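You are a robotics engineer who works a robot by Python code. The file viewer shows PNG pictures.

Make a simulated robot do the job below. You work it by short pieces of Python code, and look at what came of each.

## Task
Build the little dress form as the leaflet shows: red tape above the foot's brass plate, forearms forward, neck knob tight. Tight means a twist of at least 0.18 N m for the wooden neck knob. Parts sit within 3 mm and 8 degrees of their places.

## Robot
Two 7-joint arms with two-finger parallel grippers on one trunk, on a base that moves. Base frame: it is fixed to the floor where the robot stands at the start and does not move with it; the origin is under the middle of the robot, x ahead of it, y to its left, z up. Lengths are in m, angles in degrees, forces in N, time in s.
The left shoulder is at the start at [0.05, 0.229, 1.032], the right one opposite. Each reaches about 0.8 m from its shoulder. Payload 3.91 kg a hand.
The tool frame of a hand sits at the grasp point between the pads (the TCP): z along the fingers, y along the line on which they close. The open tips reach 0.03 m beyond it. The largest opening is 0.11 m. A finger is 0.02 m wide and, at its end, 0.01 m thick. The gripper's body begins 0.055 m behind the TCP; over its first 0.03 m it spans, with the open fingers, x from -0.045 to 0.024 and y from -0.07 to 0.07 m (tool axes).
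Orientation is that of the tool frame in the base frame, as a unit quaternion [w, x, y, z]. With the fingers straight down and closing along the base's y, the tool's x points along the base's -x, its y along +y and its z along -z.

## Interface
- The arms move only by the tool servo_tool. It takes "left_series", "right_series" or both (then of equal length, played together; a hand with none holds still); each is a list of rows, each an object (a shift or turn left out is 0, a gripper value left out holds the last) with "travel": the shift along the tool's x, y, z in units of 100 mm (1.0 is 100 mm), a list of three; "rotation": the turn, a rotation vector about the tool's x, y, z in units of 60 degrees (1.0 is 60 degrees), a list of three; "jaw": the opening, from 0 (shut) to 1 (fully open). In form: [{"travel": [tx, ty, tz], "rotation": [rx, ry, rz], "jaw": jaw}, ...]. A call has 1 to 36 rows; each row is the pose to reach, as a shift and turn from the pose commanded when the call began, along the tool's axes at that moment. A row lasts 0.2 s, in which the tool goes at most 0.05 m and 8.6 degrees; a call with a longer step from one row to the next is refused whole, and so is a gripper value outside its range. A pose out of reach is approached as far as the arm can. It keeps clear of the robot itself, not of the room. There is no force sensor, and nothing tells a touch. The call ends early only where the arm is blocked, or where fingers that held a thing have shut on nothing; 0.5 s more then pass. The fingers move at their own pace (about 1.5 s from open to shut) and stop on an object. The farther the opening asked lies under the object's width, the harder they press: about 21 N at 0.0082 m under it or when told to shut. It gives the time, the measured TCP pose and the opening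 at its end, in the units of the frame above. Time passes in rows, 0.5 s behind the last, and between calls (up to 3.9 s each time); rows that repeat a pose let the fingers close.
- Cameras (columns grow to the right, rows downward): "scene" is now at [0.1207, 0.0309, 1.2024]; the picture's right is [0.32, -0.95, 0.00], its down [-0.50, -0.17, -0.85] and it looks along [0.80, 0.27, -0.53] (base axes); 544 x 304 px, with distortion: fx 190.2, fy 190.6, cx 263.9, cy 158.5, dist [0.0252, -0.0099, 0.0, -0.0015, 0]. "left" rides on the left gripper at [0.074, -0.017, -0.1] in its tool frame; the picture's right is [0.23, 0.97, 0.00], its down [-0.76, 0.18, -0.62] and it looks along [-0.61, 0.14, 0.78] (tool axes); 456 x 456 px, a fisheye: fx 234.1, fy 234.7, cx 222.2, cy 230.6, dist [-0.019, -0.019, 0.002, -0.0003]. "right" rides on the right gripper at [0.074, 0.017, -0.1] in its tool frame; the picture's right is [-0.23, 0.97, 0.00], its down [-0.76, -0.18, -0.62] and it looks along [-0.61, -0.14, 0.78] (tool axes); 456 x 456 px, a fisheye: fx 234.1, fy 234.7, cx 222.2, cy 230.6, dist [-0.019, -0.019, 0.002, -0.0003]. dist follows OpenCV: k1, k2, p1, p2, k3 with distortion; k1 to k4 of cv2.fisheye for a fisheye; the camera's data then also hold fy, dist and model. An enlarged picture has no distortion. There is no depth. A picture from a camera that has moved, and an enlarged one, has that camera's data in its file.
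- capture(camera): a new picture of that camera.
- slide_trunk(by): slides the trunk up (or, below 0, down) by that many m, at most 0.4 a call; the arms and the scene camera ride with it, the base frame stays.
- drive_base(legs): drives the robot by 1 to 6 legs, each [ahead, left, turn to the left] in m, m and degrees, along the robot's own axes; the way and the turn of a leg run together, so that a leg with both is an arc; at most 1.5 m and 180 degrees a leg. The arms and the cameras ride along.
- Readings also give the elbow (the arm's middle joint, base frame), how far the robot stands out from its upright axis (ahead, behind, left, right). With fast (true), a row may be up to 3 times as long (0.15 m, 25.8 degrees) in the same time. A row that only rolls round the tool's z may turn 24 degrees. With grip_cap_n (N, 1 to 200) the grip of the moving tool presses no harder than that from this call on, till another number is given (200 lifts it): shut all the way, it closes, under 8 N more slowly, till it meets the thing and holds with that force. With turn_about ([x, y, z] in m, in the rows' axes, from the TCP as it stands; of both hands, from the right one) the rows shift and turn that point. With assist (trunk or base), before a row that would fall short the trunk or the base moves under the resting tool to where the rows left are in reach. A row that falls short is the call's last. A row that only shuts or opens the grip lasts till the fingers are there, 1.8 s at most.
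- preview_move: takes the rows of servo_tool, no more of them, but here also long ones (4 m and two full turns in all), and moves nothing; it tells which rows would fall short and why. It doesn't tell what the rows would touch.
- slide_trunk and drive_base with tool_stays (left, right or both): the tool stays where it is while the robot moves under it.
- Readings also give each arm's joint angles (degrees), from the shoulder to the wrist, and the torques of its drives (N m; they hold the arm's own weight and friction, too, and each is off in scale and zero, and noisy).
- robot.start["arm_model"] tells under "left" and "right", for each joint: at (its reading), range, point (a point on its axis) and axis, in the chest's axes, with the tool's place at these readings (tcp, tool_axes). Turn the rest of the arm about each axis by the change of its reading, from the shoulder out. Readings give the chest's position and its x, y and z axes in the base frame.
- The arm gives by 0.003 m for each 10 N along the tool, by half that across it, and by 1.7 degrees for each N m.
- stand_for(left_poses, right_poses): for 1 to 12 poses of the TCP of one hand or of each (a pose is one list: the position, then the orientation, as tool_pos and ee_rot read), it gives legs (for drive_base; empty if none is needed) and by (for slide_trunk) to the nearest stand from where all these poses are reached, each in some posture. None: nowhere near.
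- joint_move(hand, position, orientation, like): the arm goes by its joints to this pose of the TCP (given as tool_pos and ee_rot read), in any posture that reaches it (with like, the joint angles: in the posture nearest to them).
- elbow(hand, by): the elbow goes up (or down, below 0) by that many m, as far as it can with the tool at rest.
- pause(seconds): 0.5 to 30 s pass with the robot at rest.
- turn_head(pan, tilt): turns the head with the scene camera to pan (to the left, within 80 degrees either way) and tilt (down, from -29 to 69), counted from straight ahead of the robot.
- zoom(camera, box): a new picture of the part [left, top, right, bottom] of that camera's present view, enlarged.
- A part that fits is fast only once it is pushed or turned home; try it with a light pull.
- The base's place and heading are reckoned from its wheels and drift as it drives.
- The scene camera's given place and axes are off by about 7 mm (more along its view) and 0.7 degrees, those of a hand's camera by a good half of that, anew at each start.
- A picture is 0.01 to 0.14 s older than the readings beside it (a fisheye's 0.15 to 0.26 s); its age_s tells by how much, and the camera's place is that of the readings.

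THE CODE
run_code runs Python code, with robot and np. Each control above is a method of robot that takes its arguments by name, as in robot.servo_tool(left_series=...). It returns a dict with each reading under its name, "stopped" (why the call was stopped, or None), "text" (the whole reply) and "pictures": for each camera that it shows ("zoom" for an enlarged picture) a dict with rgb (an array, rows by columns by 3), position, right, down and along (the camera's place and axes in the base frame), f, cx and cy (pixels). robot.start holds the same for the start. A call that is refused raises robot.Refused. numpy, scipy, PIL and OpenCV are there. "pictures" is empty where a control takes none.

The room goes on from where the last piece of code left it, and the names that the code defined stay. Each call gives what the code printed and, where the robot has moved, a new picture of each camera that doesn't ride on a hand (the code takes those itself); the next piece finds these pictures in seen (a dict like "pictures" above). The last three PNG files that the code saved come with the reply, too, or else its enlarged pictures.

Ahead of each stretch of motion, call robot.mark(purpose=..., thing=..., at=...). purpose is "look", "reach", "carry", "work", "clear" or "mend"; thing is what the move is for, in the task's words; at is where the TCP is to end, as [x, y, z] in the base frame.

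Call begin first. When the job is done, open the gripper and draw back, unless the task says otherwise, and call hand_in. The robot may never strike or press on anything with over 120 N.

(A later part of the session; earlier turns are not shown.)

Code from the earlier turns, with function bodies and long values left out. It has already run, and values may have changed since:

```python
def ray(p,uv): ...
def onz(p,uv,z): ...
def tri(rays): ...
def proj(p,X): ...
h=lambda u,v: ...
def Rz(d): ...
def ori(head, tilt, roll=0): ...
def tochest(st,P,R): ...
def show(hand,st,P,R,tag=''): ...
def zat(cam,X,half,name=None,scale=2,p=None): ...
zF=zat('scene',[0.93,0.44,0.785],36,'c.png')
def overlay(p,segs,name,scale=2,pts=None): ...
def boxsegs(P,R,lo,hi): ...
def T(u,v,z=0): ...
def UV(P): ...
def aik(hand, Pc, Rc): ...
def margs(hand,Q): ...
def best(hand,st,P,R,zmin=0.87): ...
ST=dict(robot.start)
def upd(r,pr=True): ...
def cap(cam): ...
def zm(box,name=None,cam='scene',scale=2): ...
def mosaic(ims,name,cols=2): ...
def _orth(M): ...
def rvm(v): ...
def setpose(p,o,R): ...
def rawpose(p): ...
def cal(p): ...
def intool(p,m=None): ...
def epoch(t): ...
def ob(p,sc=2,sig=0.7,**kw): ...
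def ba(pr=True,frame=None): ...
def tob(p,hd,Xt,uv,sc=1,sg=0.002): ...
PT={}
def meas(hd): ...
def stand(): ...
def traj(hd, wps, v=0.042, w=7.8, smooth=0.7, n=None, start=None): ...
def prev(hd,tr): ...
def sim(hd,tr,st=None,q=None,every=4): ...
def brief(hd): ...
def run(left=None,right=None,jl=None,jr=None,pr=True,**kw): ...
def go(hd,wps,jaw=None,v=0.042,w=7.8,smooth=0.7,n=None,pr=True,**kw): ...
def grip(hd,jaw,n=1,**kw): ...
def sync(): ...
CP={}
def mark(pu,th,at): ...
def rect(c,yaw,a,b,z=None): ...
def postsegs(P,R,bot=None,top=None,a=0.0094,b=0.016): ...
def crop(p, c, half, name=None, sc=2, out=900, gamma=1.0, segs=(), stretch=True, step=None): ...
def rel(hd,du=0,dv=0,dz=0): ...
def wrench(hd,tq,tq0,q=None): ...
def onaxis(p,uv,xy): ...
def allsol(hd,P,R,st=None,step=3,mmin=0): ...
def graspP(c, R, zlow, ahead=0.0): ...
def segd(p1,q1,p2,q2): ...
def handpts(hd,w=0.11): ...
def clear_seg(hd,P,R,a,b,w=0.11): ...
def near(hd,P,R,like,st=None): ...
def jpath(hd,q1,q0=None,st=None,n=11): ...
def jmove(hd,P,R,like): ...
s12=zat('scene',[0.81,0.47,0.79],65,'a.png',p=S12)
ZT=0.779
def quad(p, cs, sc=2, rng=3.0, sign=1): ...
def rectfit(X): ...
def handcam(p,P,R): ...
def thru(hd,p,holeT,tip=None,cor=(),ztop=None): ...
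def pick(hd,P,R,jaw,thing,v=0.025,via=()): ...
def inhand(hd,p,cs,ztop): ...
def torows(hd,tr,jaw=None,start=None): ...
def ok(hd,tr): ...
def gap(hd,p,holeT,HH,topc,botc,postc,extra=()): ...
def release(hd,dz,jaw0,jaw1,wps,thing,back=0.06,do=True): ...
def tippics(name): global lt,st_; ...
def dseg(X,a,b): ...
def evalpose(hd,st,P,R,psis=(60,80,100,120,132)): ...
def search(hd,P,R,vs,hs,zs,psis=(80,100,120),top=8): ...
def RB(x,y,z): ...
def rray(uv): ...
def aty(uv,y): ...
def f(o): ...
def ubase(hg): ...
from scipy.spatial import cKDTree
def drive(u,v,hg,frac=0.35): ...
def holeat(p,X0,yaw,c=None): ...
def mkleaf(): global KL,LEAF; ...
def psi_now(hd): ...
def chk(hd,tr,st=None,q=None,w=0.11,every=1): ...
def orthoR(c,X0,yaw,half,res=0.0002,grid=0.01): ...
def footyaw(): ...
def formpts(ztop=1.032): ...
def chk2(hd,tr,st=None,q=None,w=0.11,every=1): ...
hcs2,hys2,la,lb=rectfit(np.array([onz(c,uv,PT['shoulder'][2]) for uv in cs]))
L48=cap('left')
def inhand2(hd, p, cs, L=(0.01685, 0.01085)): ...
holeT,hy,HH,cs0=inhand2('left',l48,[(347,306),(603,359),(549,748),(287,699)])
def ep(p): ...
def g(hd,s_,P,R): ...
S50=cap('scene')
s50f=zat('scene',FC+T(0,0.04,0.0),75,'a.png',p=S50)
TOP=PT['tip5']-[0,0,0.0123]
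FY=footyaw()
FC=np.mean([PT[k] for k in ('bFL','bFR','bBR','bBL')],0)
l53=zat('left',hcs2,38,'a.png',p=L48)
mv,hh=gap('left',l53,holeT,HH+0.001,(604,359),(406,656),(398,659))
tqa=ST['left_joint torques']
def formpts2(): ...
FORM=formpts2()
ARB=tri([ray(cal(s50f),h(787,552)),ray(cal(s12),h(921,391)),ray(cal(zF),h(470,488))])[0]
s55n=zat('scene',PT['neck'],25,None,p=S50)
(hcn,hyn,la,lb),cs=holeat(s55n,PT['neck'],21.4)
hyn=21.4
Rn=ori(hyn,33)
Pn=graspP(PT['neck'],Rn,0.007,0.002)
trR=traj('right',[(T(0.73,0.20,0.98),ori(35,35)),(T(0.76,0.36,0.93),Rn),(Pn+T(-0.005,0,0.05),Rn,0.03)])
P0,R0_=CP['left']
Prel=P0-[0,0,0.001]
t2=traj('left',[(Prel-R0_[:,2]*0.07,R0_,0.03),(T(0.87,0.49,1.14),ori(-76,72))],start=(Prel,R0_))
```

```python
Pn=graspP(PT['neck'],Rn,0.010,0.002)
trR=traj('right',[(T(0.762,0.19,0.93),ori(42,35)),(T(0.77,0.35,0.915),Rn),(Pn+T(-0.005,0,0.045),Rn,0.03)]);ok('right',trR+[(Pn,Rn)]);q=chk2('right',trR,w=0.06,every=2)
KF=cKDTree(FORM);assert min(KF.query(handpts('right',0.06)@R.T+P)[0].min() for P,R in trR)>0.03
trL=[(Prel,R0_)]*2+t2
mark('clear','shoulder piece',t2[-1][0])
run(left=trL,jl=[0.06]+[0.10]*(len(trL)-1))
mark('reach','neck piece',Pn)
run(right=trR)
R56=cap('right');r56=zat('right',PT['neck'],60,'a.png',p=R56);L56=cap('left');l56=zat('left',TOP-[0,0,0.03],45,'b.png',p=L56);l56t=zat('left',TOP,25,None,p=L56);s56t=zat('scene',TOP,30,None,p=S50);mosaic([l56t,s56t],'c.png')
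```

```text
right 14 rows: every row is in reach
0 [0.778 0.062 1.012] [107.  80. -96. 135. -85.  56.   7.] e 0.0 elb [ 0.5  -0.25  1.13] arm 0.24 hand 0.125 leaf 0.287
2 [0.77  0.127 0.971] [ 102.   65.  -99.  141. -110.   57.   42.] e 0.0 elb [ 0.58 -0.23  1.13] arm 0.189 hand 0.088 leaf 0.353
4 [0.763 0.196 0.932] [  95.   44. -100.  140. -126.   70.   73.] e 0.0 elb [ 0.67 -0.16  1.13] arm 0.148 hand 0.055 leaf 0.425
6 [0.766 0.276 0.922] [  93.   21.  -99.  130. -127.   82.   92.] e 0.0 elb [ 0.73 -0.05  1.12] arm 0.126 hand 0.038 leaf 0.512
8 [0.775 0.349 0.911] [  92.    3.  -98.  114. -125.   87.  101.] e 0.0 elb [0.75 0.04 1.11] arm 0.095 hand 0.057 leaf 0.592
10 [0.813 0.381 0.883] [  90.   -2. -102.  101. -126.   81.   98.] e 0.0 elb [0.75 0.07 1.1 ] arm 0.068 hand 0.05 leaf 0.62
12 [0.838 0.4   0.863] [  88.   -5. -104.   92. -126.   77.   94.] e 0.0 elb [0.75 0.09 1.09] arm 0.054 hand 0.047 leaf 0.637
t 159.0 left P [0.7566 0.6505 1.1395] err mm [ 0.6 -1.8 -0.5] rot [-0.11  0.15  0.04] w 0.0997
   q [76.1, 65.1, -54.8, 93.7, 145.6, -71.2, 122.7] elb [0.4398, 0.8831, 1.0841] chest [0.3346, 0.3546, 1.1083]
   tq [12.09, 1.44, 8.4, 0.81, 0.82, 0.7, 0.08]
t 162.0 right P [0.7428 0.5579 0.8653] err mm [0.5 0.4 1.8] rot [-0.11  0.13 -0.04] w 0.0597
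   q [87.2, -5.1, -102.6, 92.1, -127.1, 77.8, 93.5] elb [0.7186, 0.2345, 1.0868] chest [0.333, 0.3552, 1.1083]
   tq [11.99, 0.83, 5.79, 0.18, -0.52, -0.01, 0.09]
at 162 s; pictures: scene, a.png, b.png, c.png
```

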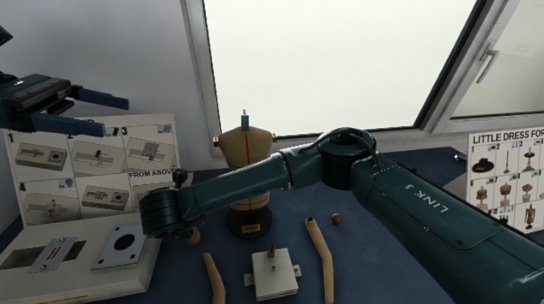

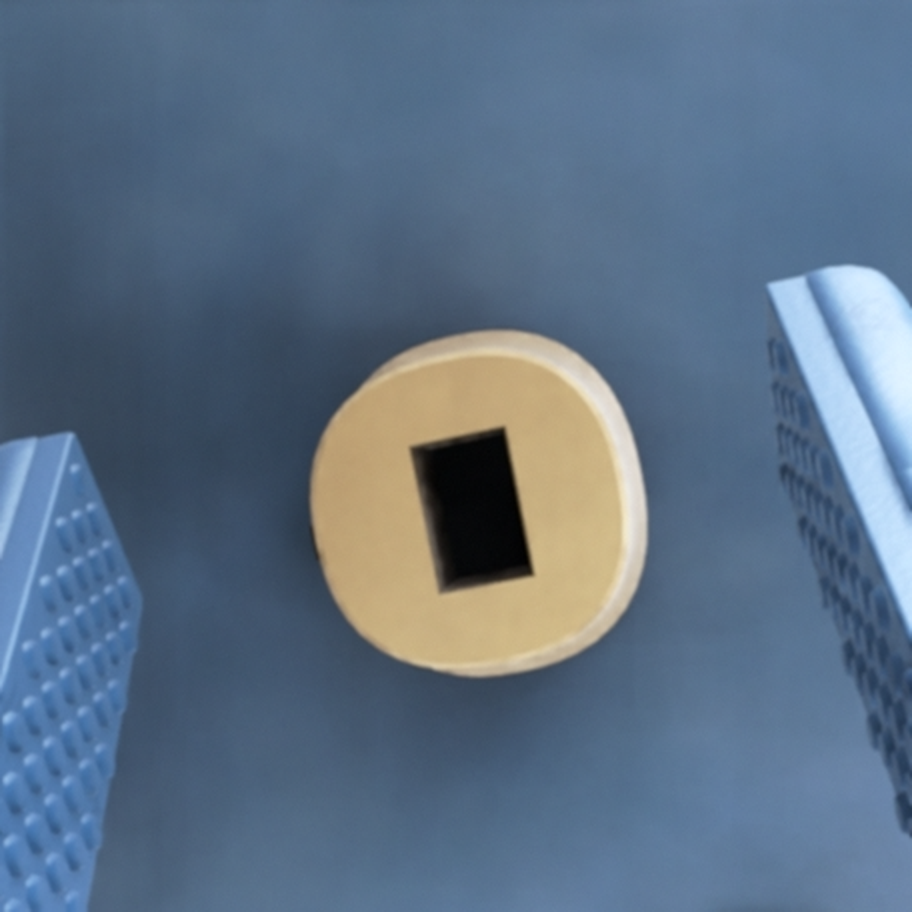

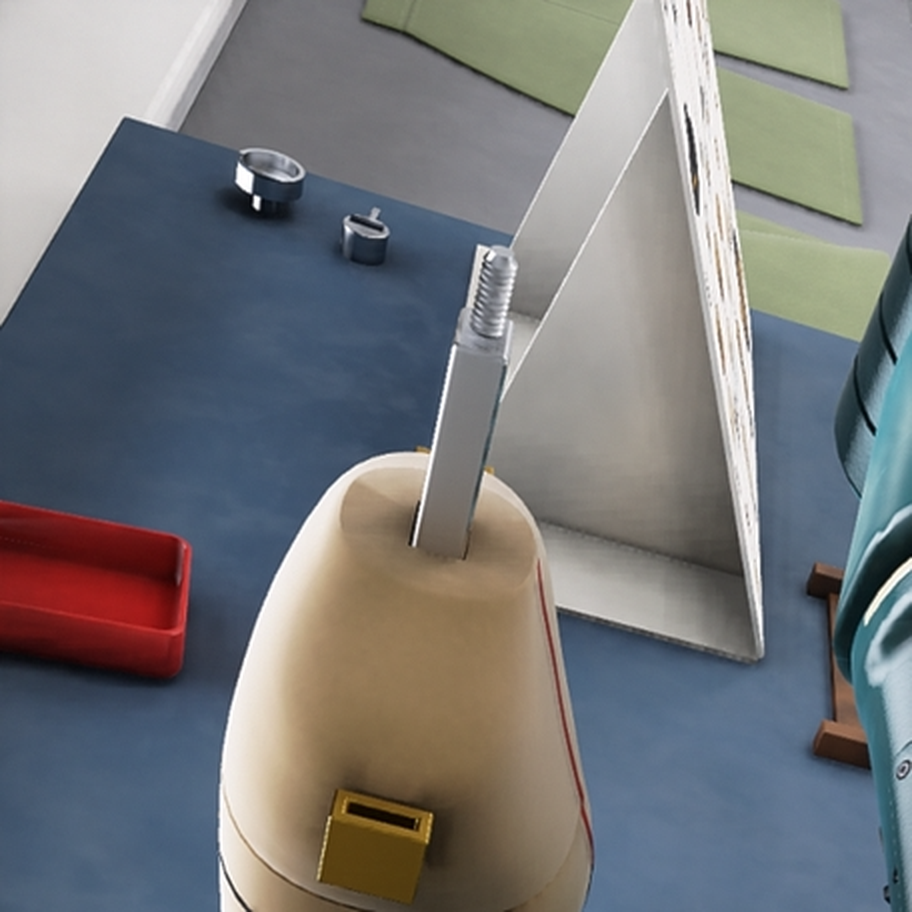

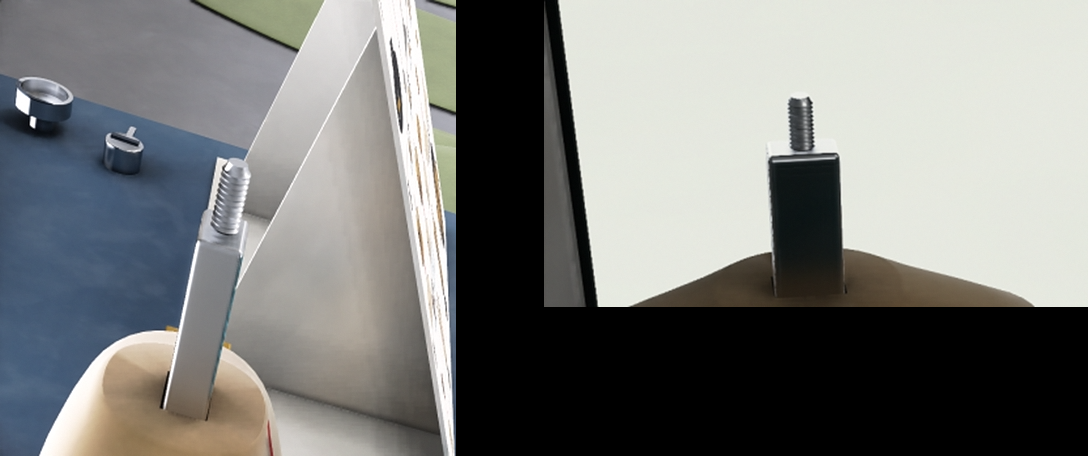

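```python
cs=quad(r56,[(409,446),(506,426),(537,576),(441,594)]);ob(r56,neck=(cs.mean(0)+.5)*2-.5);ob(l56t,1,tip6=(237,161));ob(s56t,1,tip6=(799.5-544,94.5));ba(False);print(UV(PT['tip6']),PT['neck']);TOP=PT['tip6']-[0,0,0.0123]
c=handcam(r56,*meas('right'));hcn,hyn2,la,lb=rectfit(np.array([onz(c,uv,PT['neck'][2]) for uv in cs]));print(hcn,hyn2,la,lb)
Pn=graspP(hcn,Rn,0.010,0.002)
pick('right',Pn,Rn,0.018,'neck piece')
R57=cap('right');r57=zat('right',hcn,38,'a.png',p=R57)
```

```text
[0.8848 0.2391 1.1274] [0.7519 0.5615 0.8036]
[0.7518 0.5615 0.8036] 21.828562963251002 0.01674982150627985 0.010729057153643896
t 163.8 right P [0.7453 0.5591 0.8193] err mm [-0.7  0.   1.9] rot [-0.19 -0.03 -0.05] w 0.0363
   q [82.3, -6.0, -106.6, 88.5, -131.9, 74.1, 94.6] elb [0.7114, 0.2398, 1.0604] chest [0.333, 0.3552, 1.1083]
   tq [12.0, 0.65, 5.37, 0.5, -0.4, -0.04, 0.07]
at 164 s; pictures: scene, a.png
```

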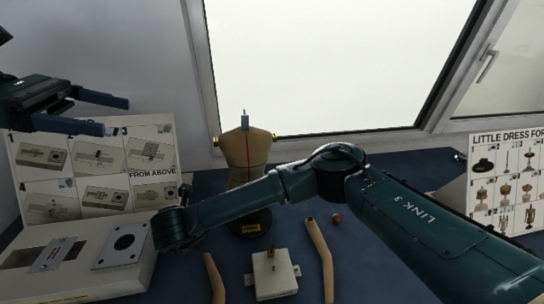

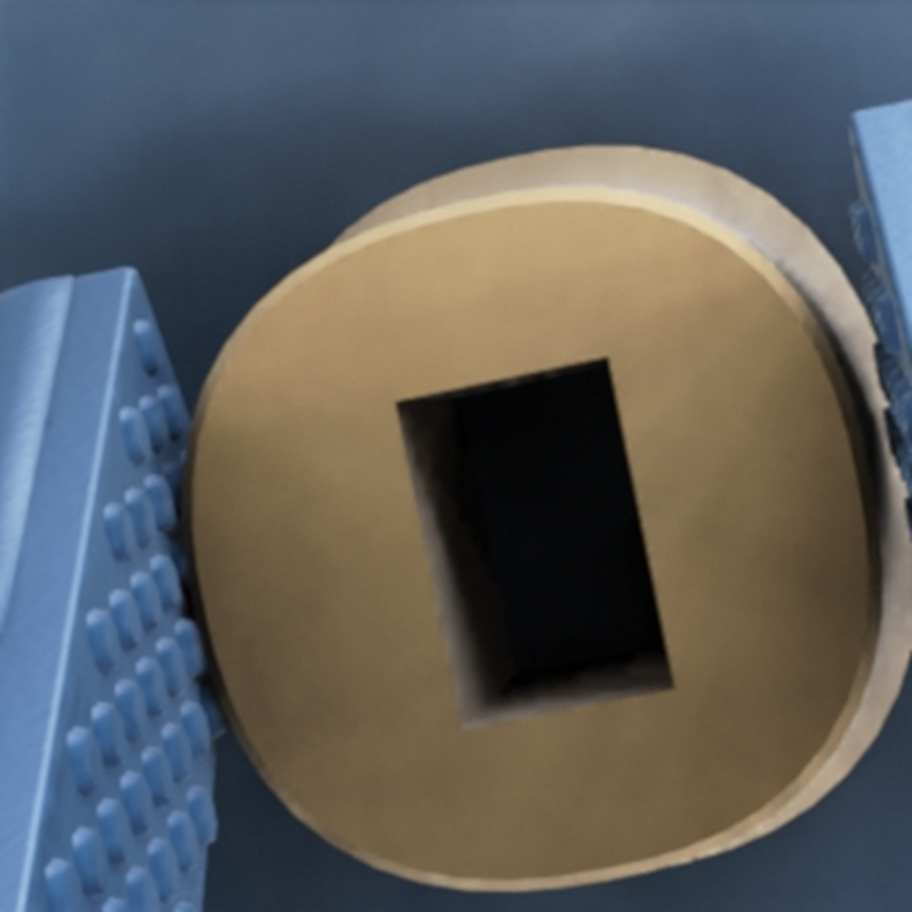

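```python
holeT,hy,XT=inhand('right',r57,[(396,402),(608,357),(675,687),(464,729)],PT['neck'][2]);HH=PT['neck'][2]-ZT+0.0005
P0,R0_=CP['right'];Rp=Rz(FY+90-hy)@R0_;Pp=TOP+T(0.001,-0.001,0.0123+HH+0.002)-Rp@holeT
tr=traj('right',[(P0+[0,0,0.04],None,0.02),(T(0.79,0.365,1.0),Rz(15)@R0_),(T(0.80,0.28,Pp[2]+0.008),Rz(60)@R0_),(Pp+[0,0,0.012],Rp,0.03),(Pp,Rp,0.01)]);prev('right',tr);q=chk2('right',tr,w=0.036)
KLH=cKDTree(handpts('left',0.1)@CP['left'][1].T+CP['left'][0]);print(min(KLH.query(handpts('right',0.036)@R.T+P)[0].min() for P,R in tr))
```

```text
hole [0.7503 0.5615 0.8036] 21.84236024553003 0.016826864748160666 0.010889562784947819
right 18 rows: every row is in reach
0 [0.842 0.401 0.824] [  83.   -6. -106.   89. -131.   74.   94.] e 0.0 elb [0.74 0.09 1.07] arm 0.054 hand 0.045 leaf 0.638
1 [0.842 0.401 0.842] [  85.   -6. -105.   90. -129.   76.   94.] e 0.0 elb [0.75 0.09 1.08] arm 0.053 hand 0.045 leaf 0.638
2 [0.838 0.398 0.866] [  88.   -4. -103.   93. -127.   77.   93.] e 0.0 elb [0.75 0.08 1.09] arm 0.054 hand 0.044 leaf 0.634
3 [0.826 0.39  0.901] [  92.   -1. -100.   99. -123.   78.   91.] e 0.0 elb [0.75 0.07 1.11] arm 0.063 hand 0.045 leaf 0.623
4 [0.812 0.38  0.938] [  96.    2.  -97.  105. -119.   79.   88.] e 0.0 elb [0.75 0.05 1.14] arm 0.08 hand 0.043 leaf 0.613
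5 [0.799 0.371 0.975] [ 100.    5.  -93.  109. -114.   80.   84.] e 0.0 elb [0.75 0.04 1.16] arm 0.104 hand 0.044 leaf 0.604
6 [0.791 0.36  1.01 ] [ 103.    9.  -90.  112. -109.   79.   78.] e 0.0 elb [0.74 0.01 1.18] arm 0.127 hand 0.042 leaf 0.592
7 [0.792 0.346 1.04 ] [ 105.   14.  -87.  114. -103.   76.   67.] e 0.0 elb [ 0.73 -0.01  1.19] arm 0.142 hand 0.045 leaf 0.576
8 [0.794 0.332 1.07 ] [107.  19. -83. 113. -97.  75.  55.] e 0.0 elb [ 0.72 -0.04  1.2 ] arm 0.149 hand 0.049 leaf 0.562
9 [0.796 0.317 1.1  ] [108.  22. -79. 112. -90.  74.  42.] e 0.0 elb [ 0.71 -0.06  1.2 ] arm 0.159 hand 0.04 leaf 0.553
10 [0.797 0.303 1.13 ] [109.  25. -76. 109. -82.  76.  29.] e 0.0 elb [ 0.71 -0.07  1.2 ] arm 0.172 hand 0.05 leaf 0.547
11 [0.799 0.289 1.16 ] [109.  27. -72. 104. -75.  79.  17.] e 0.0 elb [ 0.7  -0.08  1.21] arm 0.19 hand 0.071 leaf 0.545
12 [0.811 0.275 1.177] [109.  28. -70.  99. -70.  82.   5.] e 0.0 elb [ 0.7  -0.08  1.21] arm 0.198 hand 0.059 leaf 0.536
13 [0.835 0.261 1.18 ] [107.  27. -70.  92. -67.  84.  -7.] e 0.0 elb [ 0.7  -0.08  1.2 ] arm 0.192 hand 0.037 leaf 0.522
14 [0.861 0.247 1.181] [106.  26. -69.  84. -65.  87. -19.] e 0.0 elb [ 0.71 -0.08  1.19] arm 0.19 hand 0.026 leaf 0.509
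15 [0.881 0.235 1.18 ] [105.  25. -70.  77. -64.  90. -29.] e 0.0 elb [ 0.71 -0.07  1.19] arm 0.191 hand 0.026 leaf 0.499
16 [0.886 0.233 1.174] [105.  25. -70.  76. -63.  90. -31.] e 0.0 elb [ 0.71 -0.07  1.19] arm 0.186 hand 0.023 leaf 0.493
17 [0.886 0.233 1.17 ] [105.  25. -71.  77. -63.  90. -31.] e 0.0 elb [ 0.71 -0.07  1.19] arm 0.184 hand 0.021 leaf 0.491
0.08662090789629237
at 164 s; pictures: scene
```

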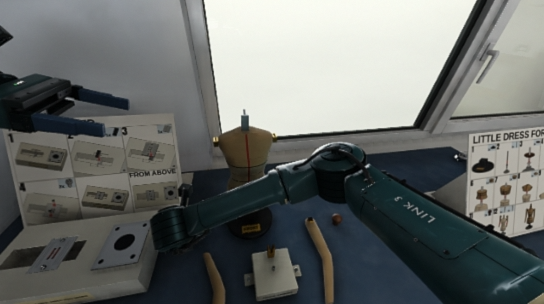

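```python
mark('carry','neck piece',Pp-[0,0,0.049])
run(right=tr)
r58=zat('right',hcn,38,'a.png',p=R57);s58=zat('scene',TOP+[0,0,0.01],40,'b.png',p=S50)
```

```text
t 167.9 right P [0.8232 0.4024 1.1709] err mm [ 0.5 -0.7  0.7] rot [-0.08  0.08 -0.07] w 0.0363
   q [100.5, 23.8, -63.5, 76.5, -68.5, 94.0, -29.4] elb [0.7219, 0.0781, 1.1689] chest [0.333, 0.3553, 1.1082]
   tq [13.67, 1.71, 4.8, 0.61, 0.3, -0.59, 0.06]
at 168 s; pictures: scene, a.png, b.png
```

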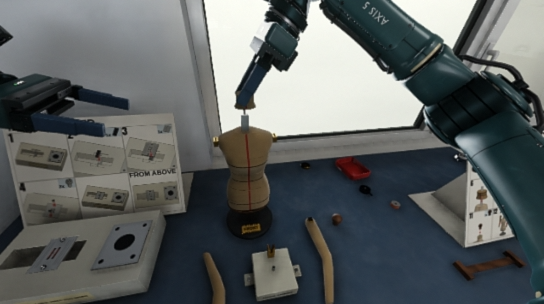

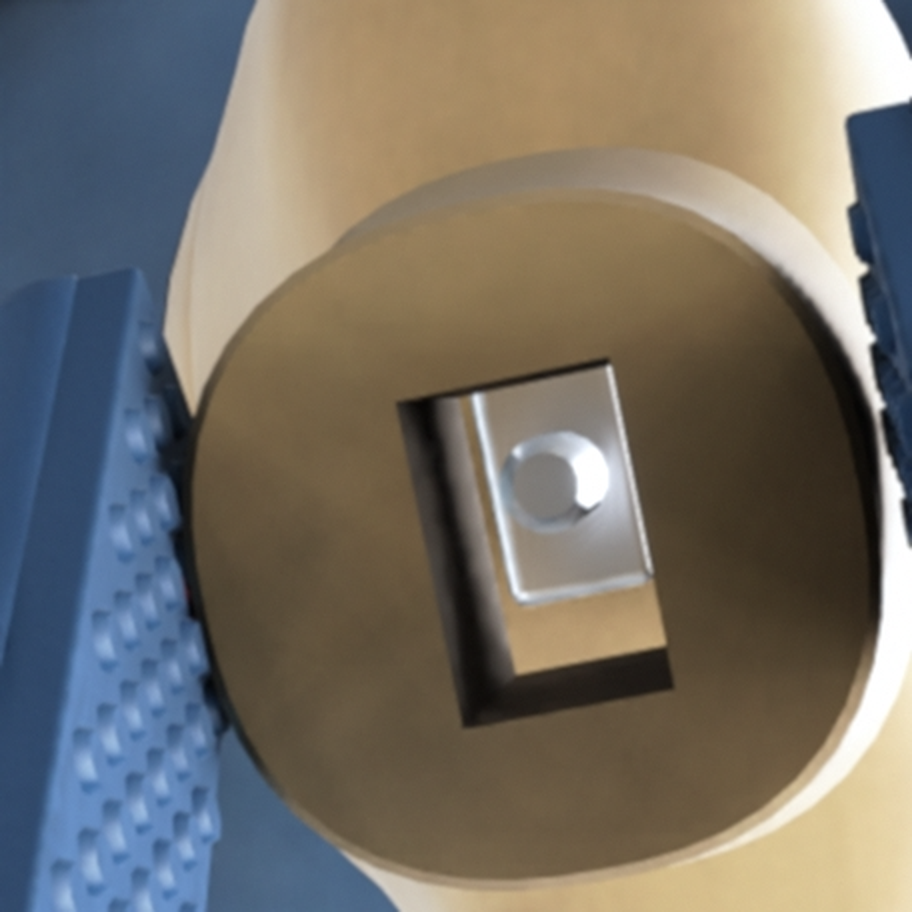

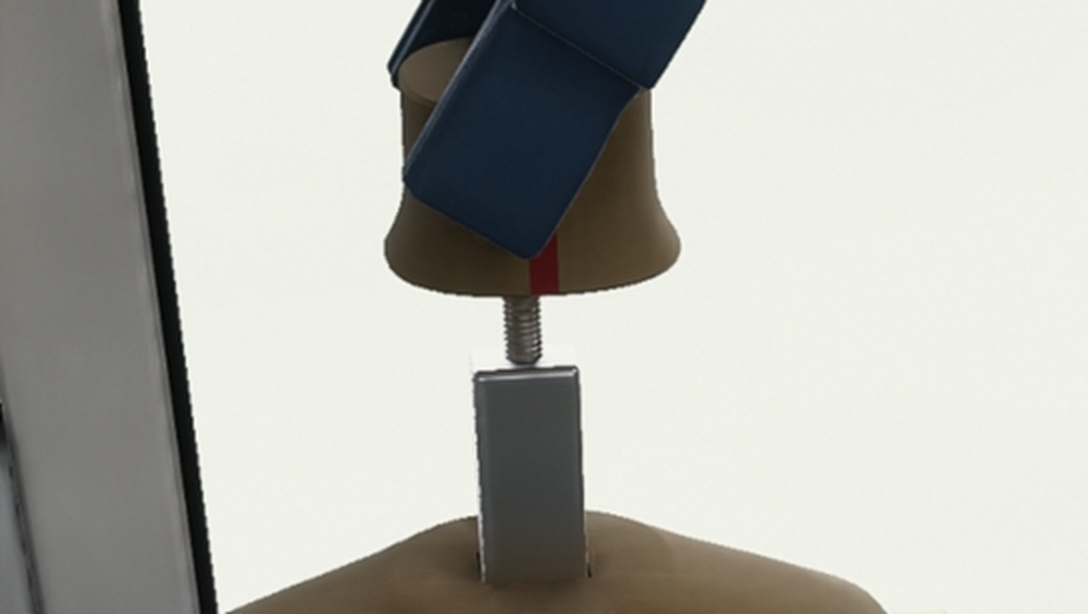

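```python
mv,hh=gap('right',r58,holeT,HH,(464,729),(514,676),(517,608))
print(mv,hh)
import inspect
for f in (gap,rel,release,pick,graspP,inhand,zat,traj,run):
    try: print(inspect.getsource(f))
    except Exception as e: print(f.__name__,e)
```

```text
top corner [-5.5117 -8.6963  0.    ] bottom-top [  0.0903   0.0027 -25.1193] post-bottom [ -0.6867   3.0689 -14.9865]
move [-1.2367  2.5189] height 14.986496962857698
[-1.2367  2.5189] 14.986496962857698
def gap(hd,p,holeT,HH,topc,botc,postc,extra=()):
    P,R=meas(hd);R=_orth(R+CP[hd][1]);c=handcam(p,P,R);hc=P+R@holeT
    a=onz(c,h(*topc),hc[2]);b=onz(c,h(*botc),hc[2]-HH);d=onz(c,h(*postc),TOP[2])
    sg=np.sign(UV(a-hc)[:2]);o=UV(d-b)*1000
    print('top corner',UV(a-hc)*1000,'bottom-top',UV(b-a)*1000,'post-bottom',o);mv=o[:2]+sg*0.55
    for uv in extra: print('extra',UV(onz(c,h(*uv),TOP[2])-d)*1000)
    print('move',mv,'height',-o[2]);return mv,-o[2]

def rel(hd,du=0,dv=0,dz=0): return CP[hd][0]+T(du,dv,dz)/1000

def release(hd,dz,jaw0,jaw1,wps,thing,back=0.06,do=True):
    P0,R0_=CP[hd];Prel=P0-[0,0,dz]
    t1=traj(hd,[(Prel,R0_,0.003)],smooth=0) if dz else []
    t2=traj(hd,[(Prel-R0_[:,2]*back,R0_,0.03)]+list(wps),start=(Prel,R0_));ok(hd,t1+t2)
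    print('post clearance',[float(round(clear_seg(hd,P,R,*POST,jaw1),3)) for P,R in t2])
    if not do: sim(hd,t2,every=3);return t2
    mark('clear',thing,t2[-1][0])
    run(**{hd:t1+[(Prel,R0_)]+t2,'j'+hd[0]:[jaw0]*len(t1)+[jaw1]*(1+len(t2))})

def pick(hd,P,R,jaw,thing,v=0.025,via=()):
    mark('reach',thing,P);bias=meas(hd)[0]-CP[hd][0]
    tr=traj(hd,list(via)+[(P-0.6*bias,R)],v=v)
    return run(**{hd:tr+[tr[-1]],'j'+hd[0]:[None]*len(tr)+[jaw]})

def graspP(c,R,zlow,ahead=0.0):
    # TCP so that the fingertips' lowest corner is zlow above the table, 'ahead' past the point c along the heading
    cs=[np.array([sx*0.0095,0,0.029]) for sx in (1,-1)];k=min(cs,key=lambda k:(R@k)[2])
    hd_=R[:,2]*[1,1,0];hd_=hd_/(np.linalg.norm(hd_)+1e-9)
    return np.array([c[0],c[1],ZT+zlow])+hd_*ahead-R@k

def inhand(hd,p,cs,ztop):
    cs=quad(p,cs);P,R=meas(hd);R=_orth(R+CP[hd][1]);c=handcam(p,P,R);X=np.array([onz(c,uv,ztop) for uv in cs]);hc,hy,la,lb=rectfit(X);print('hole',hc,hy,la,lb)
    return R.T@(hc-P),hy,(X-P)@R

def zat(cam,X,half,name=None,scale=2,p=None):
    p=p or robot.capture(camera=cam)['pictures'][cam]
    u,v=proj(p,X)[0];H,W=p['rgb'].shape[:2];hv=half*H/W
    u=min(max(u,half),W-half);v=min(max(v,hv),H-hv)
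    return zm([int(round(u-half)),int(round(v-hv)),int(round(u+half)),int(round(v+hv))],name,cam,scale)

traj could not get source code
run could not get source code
at 168 s; pictures: none, as the robot has not moved
```

```python
R=CP['right'][1]
P1=rel('right',-0.9,2.0,-1);P2=rel('right',-0.9,2.0,-12.5)
mark('carry','neck piece',P2)
tr=traj('right',[(P1,R,0.004),(P2,R,0.006)],smooth=0)
r=run(right=tr)
P,Rm=meas('right');hcn=P+Rm@holeT
R59=cap('right');r60=zat('right',hcn,38,'a.png',p=R59)
print(P,UV(hcn))
```

```text
t 168.8 right P [0.8215 0.4054 1.1572] err mm [ 0.1  0.5 -0.5] rot [-0.12  0.25 -0.11] w 0.0363
   q [99.0, 24.3, -63.9, 78.4, -69.1, 92.6, -29.0] elb [0.7195, 0.0762, 1.1632] chest [0.333, 0.3553, 1.1082]
   tq [13.81, 1.8, 5.51, 0.21, 0.33, -0.55, -0.01]
[0.8215 0.4054 1.1572] [0.885  0.2406 1.1415]
at 169 s; pictures: scene, a.png
```

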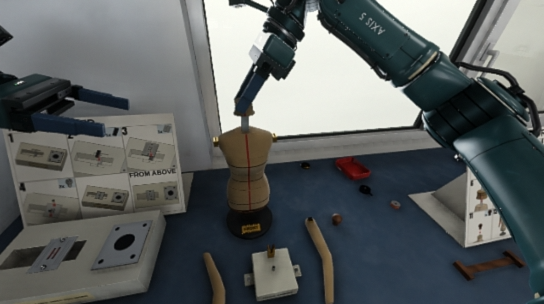

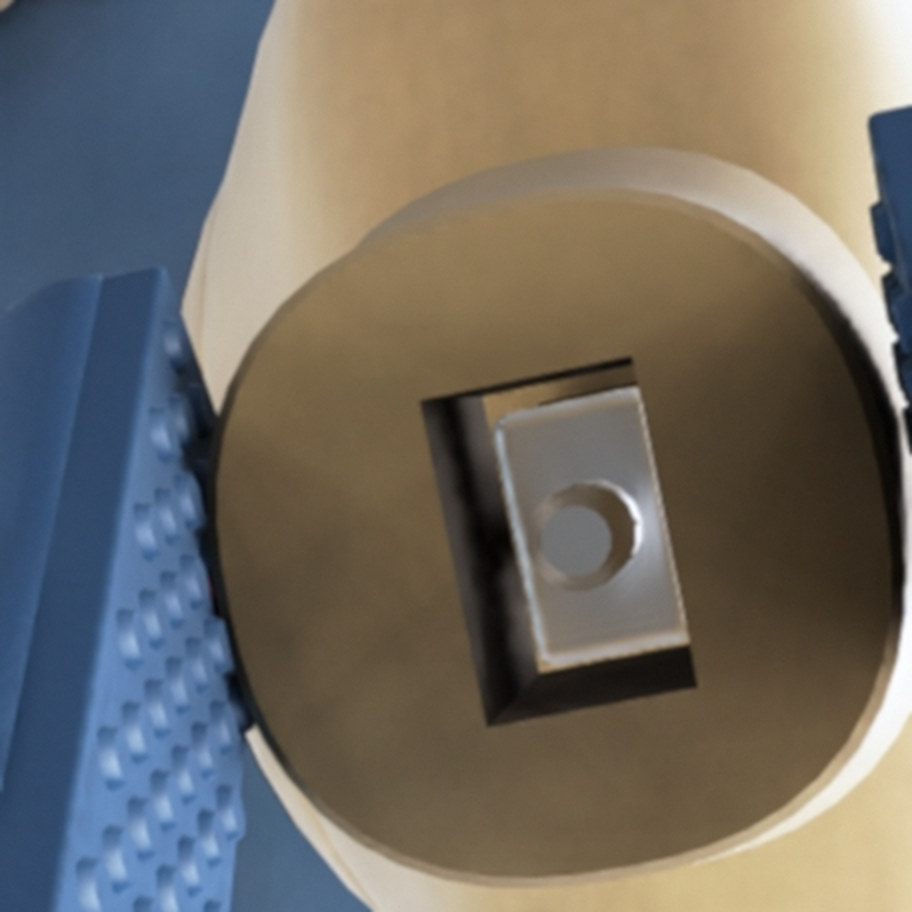

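```python
mv,hh=gap('right',r60,holeT,HH,(488,726),(538,673),(540,668),extra=[(496,416),(640,386)])
```

```text
top corner [-5.5155 -8.6046  0.    ] bottom-top [  0.0574   0.0223 -25.1193] post-bottom [ 0.0268  0.1661 -1.2869]
extra [ 0.4672 15.5508  0.    ]
extra [ 9.3627 15.5389  0.    ]
move [-0.5232 -0.3839] height 1.2868823979685917
at 169 s; pictures: none, as the robot has not moved
```

```python
R=CP['right'][1]
P1=rel('right',-0.2,-0.25,-0.5);P2=rel('right',-0.2,-0.25,-6)
tr=traj('right',[(P1,R,0.002),(P2,R,0.002)],smooth=0)
r=run(right=tr)
P,Rm=meas('right');hcn=P+Rm@holeT
R61=cap('right');r62=zat('right',hcn,38,'a.png',p=R61)
print(P,UV(hcn))
```

```text
t 169.8 right P [0.8216 0.4047 1.1517] err mm [ 0.3  0.1 -0. ] rot [-0.12  0.25 -0.11] w 0.0363
   q [98.4, 24.7, -64.0, 79.1, -69.4, 92.0, -29.0] elb [0.7188, 0.0745, 1.1605] chest [0.333, 0.3553, 1.1082]
   tq [13.68, 1.97, 5.16, 0.23, 0.35, -0.56, 0.0]
[0.8216 0.4047 1.1517] [0.885  0.2399 1.136 ]
at 170 s; pictures: scene, a.png
```

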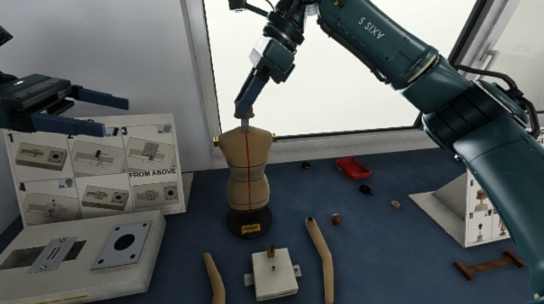

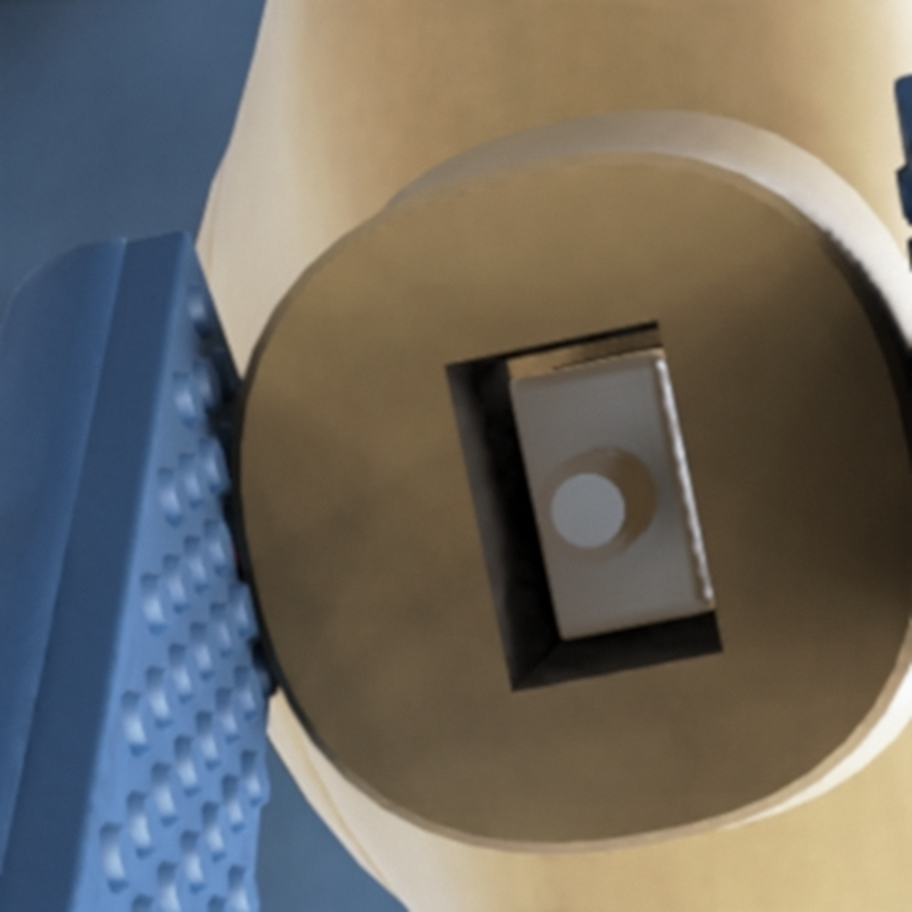

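```python
R=CP['right'][1];P0=CP['right'][0]
print('tip low',min((P0+R@np.array([sx*0.0095,0,0.029]))[2] for sx in (1,-1)),'neck bottom',hcn[2]-HH)
tq0=np.array(ST['right']['joint_torques']) if 'right' in ST and isinstance(ST['right'],dict) and 'joint_torques' in ST['right'] else None
P1=rel('right',0,0,-26);P2=rel('right',0,0,-31.5)
mark('carry','neck piece',P2)
tr=traj('right',[(P1,R,0.009),(P2,R,0.003)],smooth=0)
r=run(right=tr)
P,Rm=meas('right');hcn=P+Rm@holeT
R63=cap('right');r64=zat('right',hcn,45,'a.png',p=R63)
l64=zat('left',hcn,30,'b.png')
print(P,UV(hcn))
```

```text
tip low 1.122215362178897 neck bottom 1.1108981247687288
t 171.1 right P [0.8206 0.4057 1.1196] err mm [-0.7  1.1 -0.6] rot [-0.12  0.25 -0.11] w 0.0363
   q [94.8, 26.5, -65.0, 83.2, -71.1, 89.1, -29.0] elb [0.7194, 0.0644, 1.1406] chest [0.333, 0.3553, 1.1082]
   tq [13.94, 1.89, 5.52, 0.44, 0.37, -0.51, 0.01]
[0.8206 0.4057 1.1196] [0.8842 0.2411 1.1039]
at 171 s; pictures: scene, a.png, b.png
```

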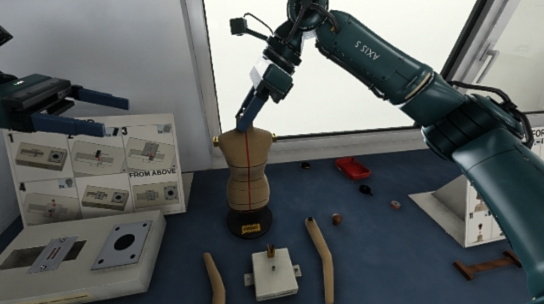

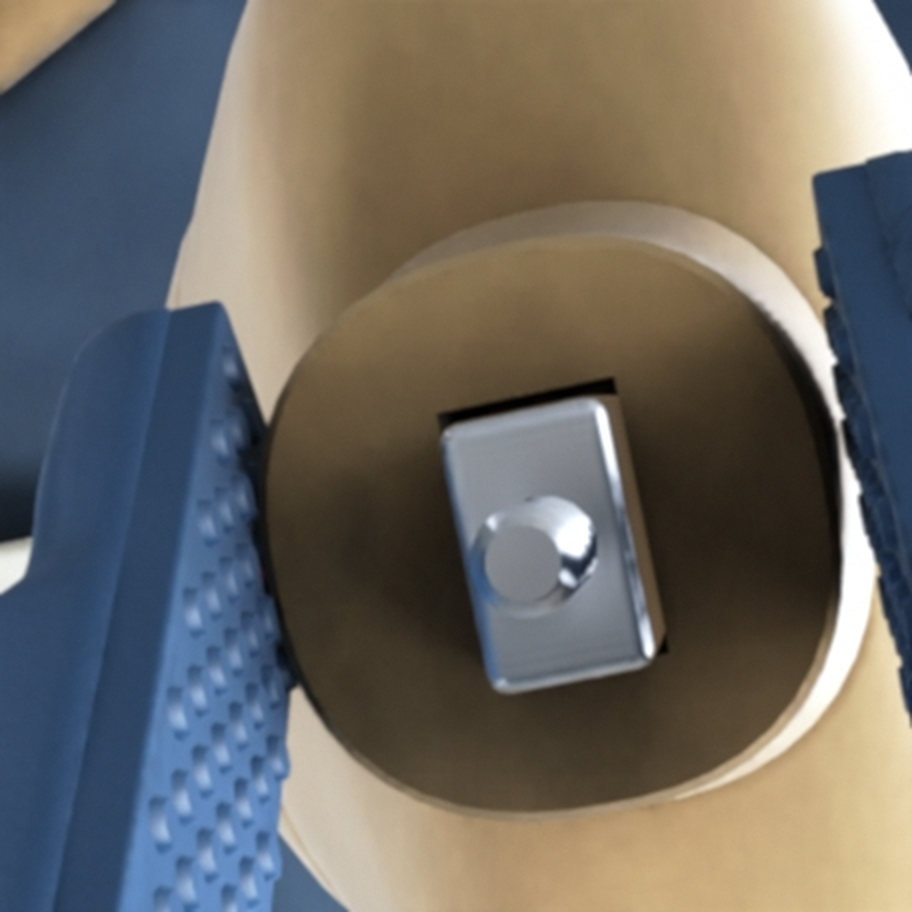

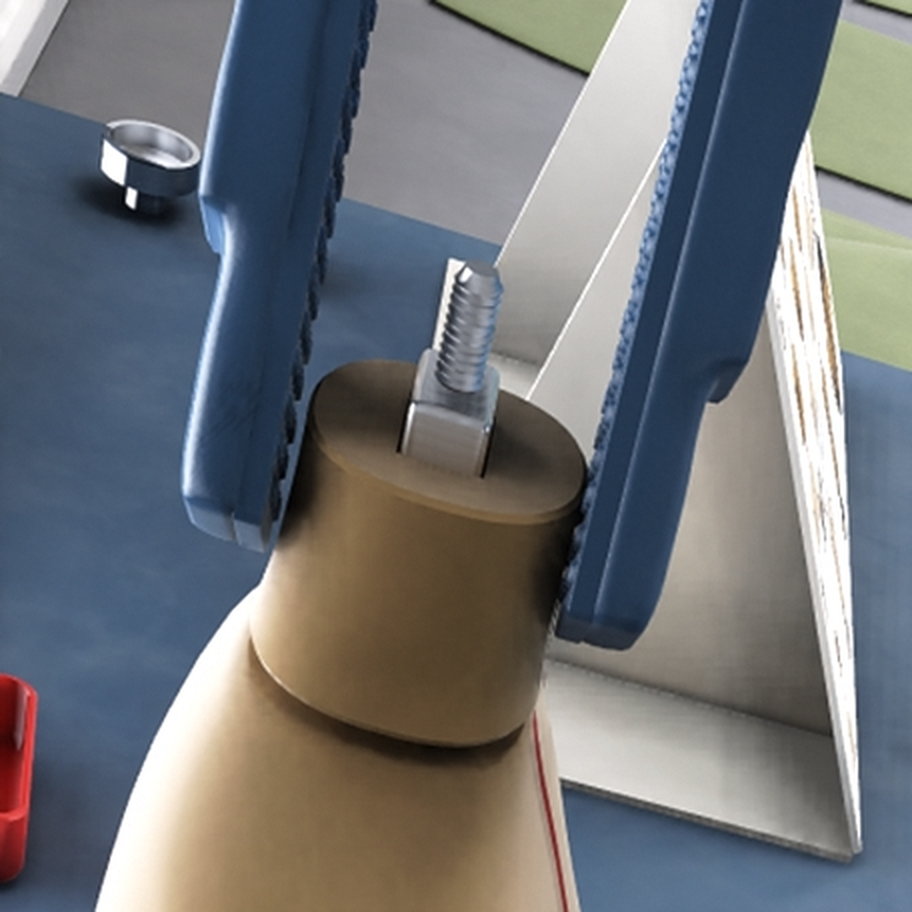

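```python
S65=cap('scene');L65=cap('left')
s66=zat('scene',PT['collar'],22,'a.png',p=S65)
l66=zat('left',PT['collar'],20,'b.png',p=L65)
print(PT['collar'],proj(L65,PT['collar']))
from PIL import Image
Image.fromarray(L65['rgb']).resize((912,912)).save('c.png')
```

```text
[1.0849 0.2011 0.7861] [[144.7007 142.6143]]
at 171 s; pictures: a.png, b.png, c.png
```

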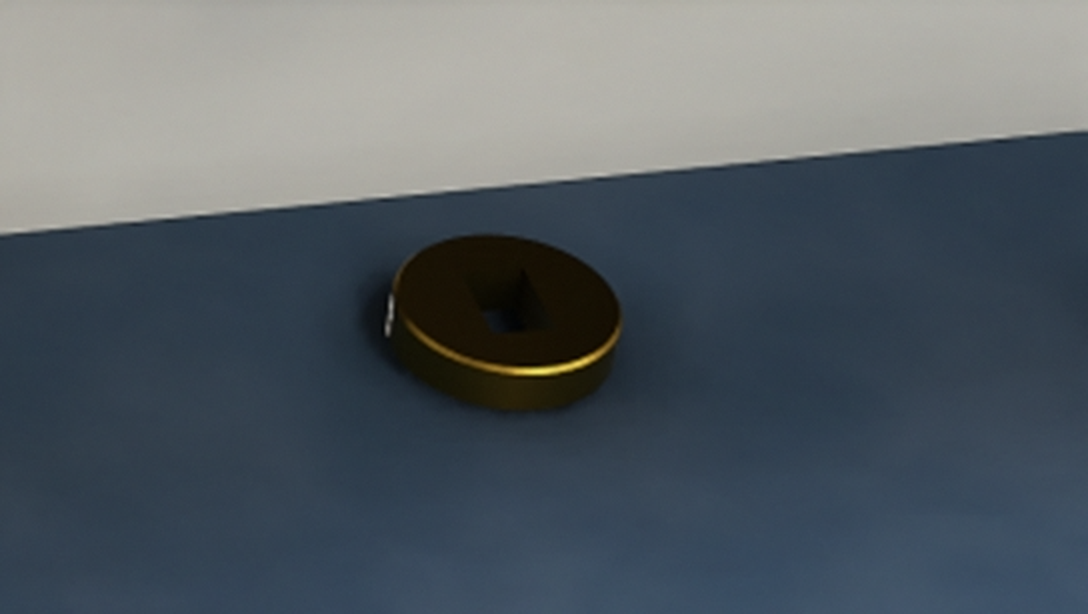

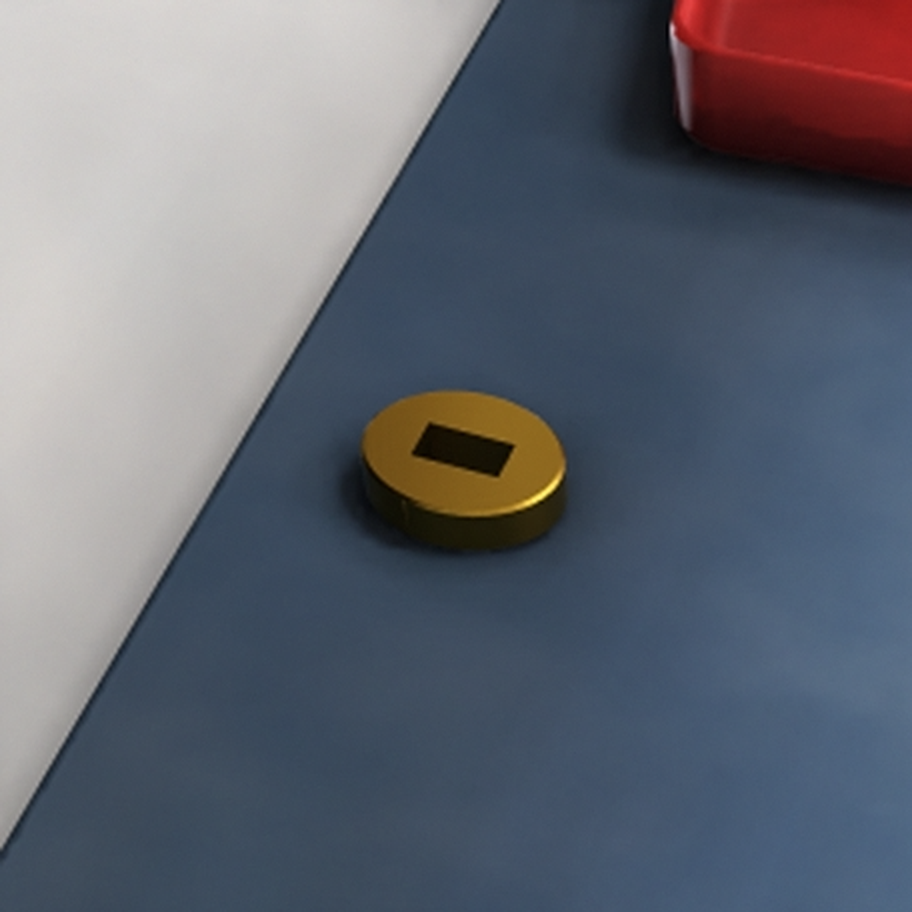

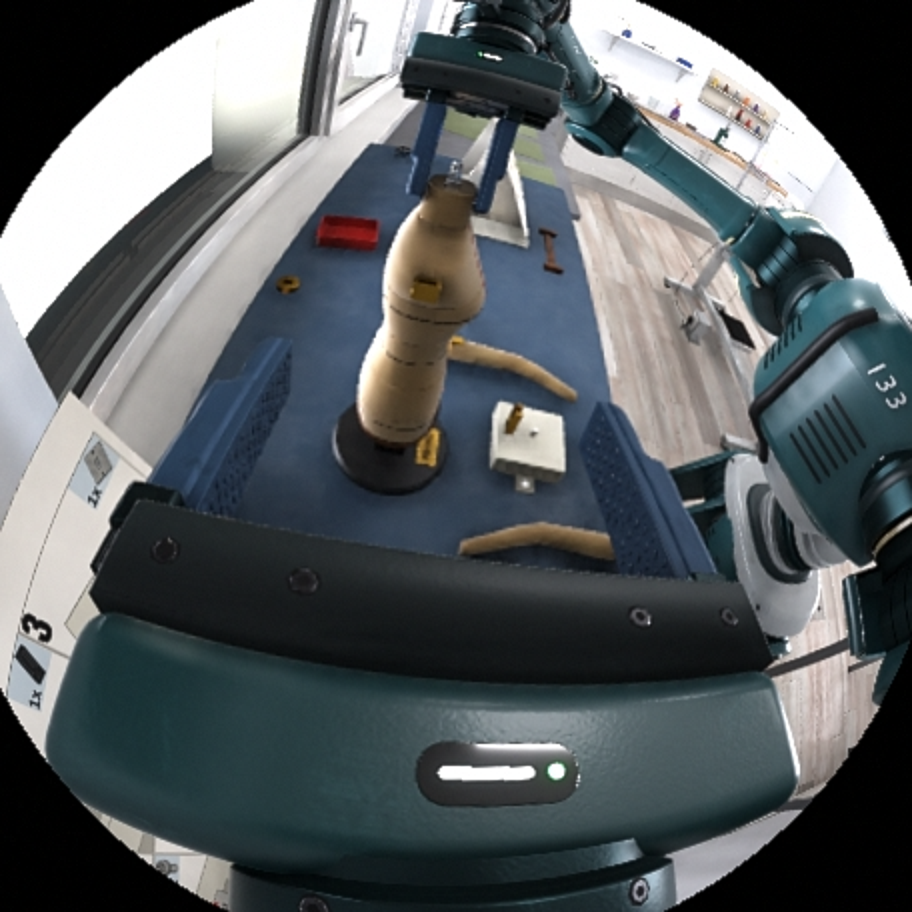

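```python
cl=cal(l66);cs_=cal(s66)
cornL=[(431,422),(515,445),(500,478),(412,454)];cornS=[(465,272),(525,268),(549,328),(488,333)]
Xs=[]
for a,b in zip(cornL,[cornS[1],cornS[2],cornS[3],cornS[0]]):
    try: x=tri([(cl,h(*a)),(cs_,h(*b))])
    except Exception as e:
        print(e);break
    print(x);Xs.append(x)
for z in (0.786,0.788):
    X=np.array([onz(cl,h(*a),z) for a in cornL]);print('L',z,rectfit(X))
    X=np.array([onz(cs_,h(*a),z) for a in cornS]);print('S',z,rectfit(X))
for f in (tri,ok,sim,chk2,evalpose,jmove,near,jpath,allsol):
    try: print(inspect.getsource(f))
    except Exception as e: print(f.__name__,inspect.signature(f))
```

```text
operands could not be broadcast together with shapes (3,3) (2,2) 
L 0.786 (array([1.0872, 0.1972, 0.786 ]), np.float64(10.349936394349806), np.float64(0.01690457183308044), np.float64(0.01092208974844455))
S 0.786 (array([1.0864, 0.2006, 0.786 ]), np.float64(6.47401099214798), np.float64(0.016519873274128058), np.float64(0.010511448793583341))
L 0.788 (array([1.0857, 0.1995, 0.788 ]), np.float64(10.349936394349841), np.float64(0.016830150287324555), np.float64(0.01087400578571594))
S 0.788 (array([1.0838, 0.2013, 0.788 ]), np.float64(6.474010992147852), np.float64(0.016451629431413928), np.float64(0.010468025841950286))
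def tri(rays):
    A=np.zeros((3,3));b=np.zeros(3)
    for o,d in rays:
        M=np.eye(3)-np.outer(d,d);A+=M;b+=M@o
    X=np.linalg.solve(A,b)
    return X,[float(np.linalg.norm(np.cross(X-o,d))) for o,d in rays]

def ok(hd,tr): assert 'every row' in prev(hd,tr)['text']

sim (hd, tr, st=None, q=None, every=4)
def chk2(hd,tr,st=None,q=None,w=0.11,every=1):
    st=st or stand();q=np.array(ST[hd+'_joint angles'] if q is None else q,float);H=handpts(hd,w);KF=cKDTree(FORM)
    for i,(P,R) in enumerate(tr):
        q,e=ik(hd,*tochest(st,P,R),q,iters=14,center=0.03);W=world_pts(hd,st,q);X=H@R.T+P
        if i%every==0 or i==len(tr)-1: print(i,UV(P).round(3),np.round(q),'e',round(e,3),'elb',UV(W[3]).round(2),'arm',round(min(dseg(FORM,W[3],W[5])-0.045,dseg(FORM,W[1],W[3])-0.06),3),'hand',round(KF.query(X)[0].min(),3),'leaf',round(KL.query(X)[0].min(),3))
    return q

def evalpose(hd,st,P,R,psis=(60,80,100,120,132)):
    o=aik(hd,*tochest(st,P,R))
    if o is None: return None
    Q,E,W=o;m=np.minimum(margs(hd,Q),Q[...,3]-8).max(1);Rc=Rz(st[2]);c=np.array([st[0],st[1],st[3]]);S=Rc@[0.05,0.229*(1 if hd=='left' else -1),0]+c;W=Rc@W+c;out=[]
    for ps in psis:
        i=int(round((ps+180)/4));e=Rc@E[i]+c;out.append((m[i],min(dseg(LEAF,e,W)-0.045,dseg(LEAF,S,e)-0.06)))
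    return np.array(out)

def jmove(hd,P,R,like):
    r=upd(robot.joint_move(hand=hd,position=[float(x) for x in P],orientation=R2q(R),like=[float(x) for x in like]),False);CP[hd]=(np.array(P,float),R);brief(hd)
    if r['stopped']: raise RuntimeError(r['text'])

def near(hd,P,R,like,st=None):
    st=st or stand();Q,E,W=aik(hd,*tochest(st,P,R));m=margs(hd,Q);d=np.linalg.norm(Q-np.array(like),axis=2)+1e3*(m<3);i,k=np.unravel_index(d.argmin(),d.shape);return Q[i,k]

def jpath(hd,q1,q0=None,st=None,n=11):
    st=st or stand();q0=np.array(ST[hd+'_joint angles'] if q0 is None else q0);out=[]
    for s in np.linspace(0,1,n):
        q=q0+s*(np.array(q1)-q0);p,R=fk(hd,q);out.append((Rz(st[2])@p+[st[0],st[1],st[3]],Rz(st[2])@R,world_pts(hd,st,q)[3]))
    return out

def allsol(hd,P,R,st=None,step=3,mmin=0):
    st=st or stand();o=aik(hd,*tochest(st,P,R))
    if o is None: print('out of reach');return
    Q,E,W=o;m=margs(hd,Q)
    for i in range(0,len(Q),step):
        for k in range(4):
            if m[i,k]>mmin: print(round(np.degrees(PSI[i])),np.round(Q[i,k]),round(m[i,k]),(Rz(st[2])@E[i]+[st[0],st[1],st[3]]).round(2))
at 171 s; pictures: none, as the robot has not moved
```

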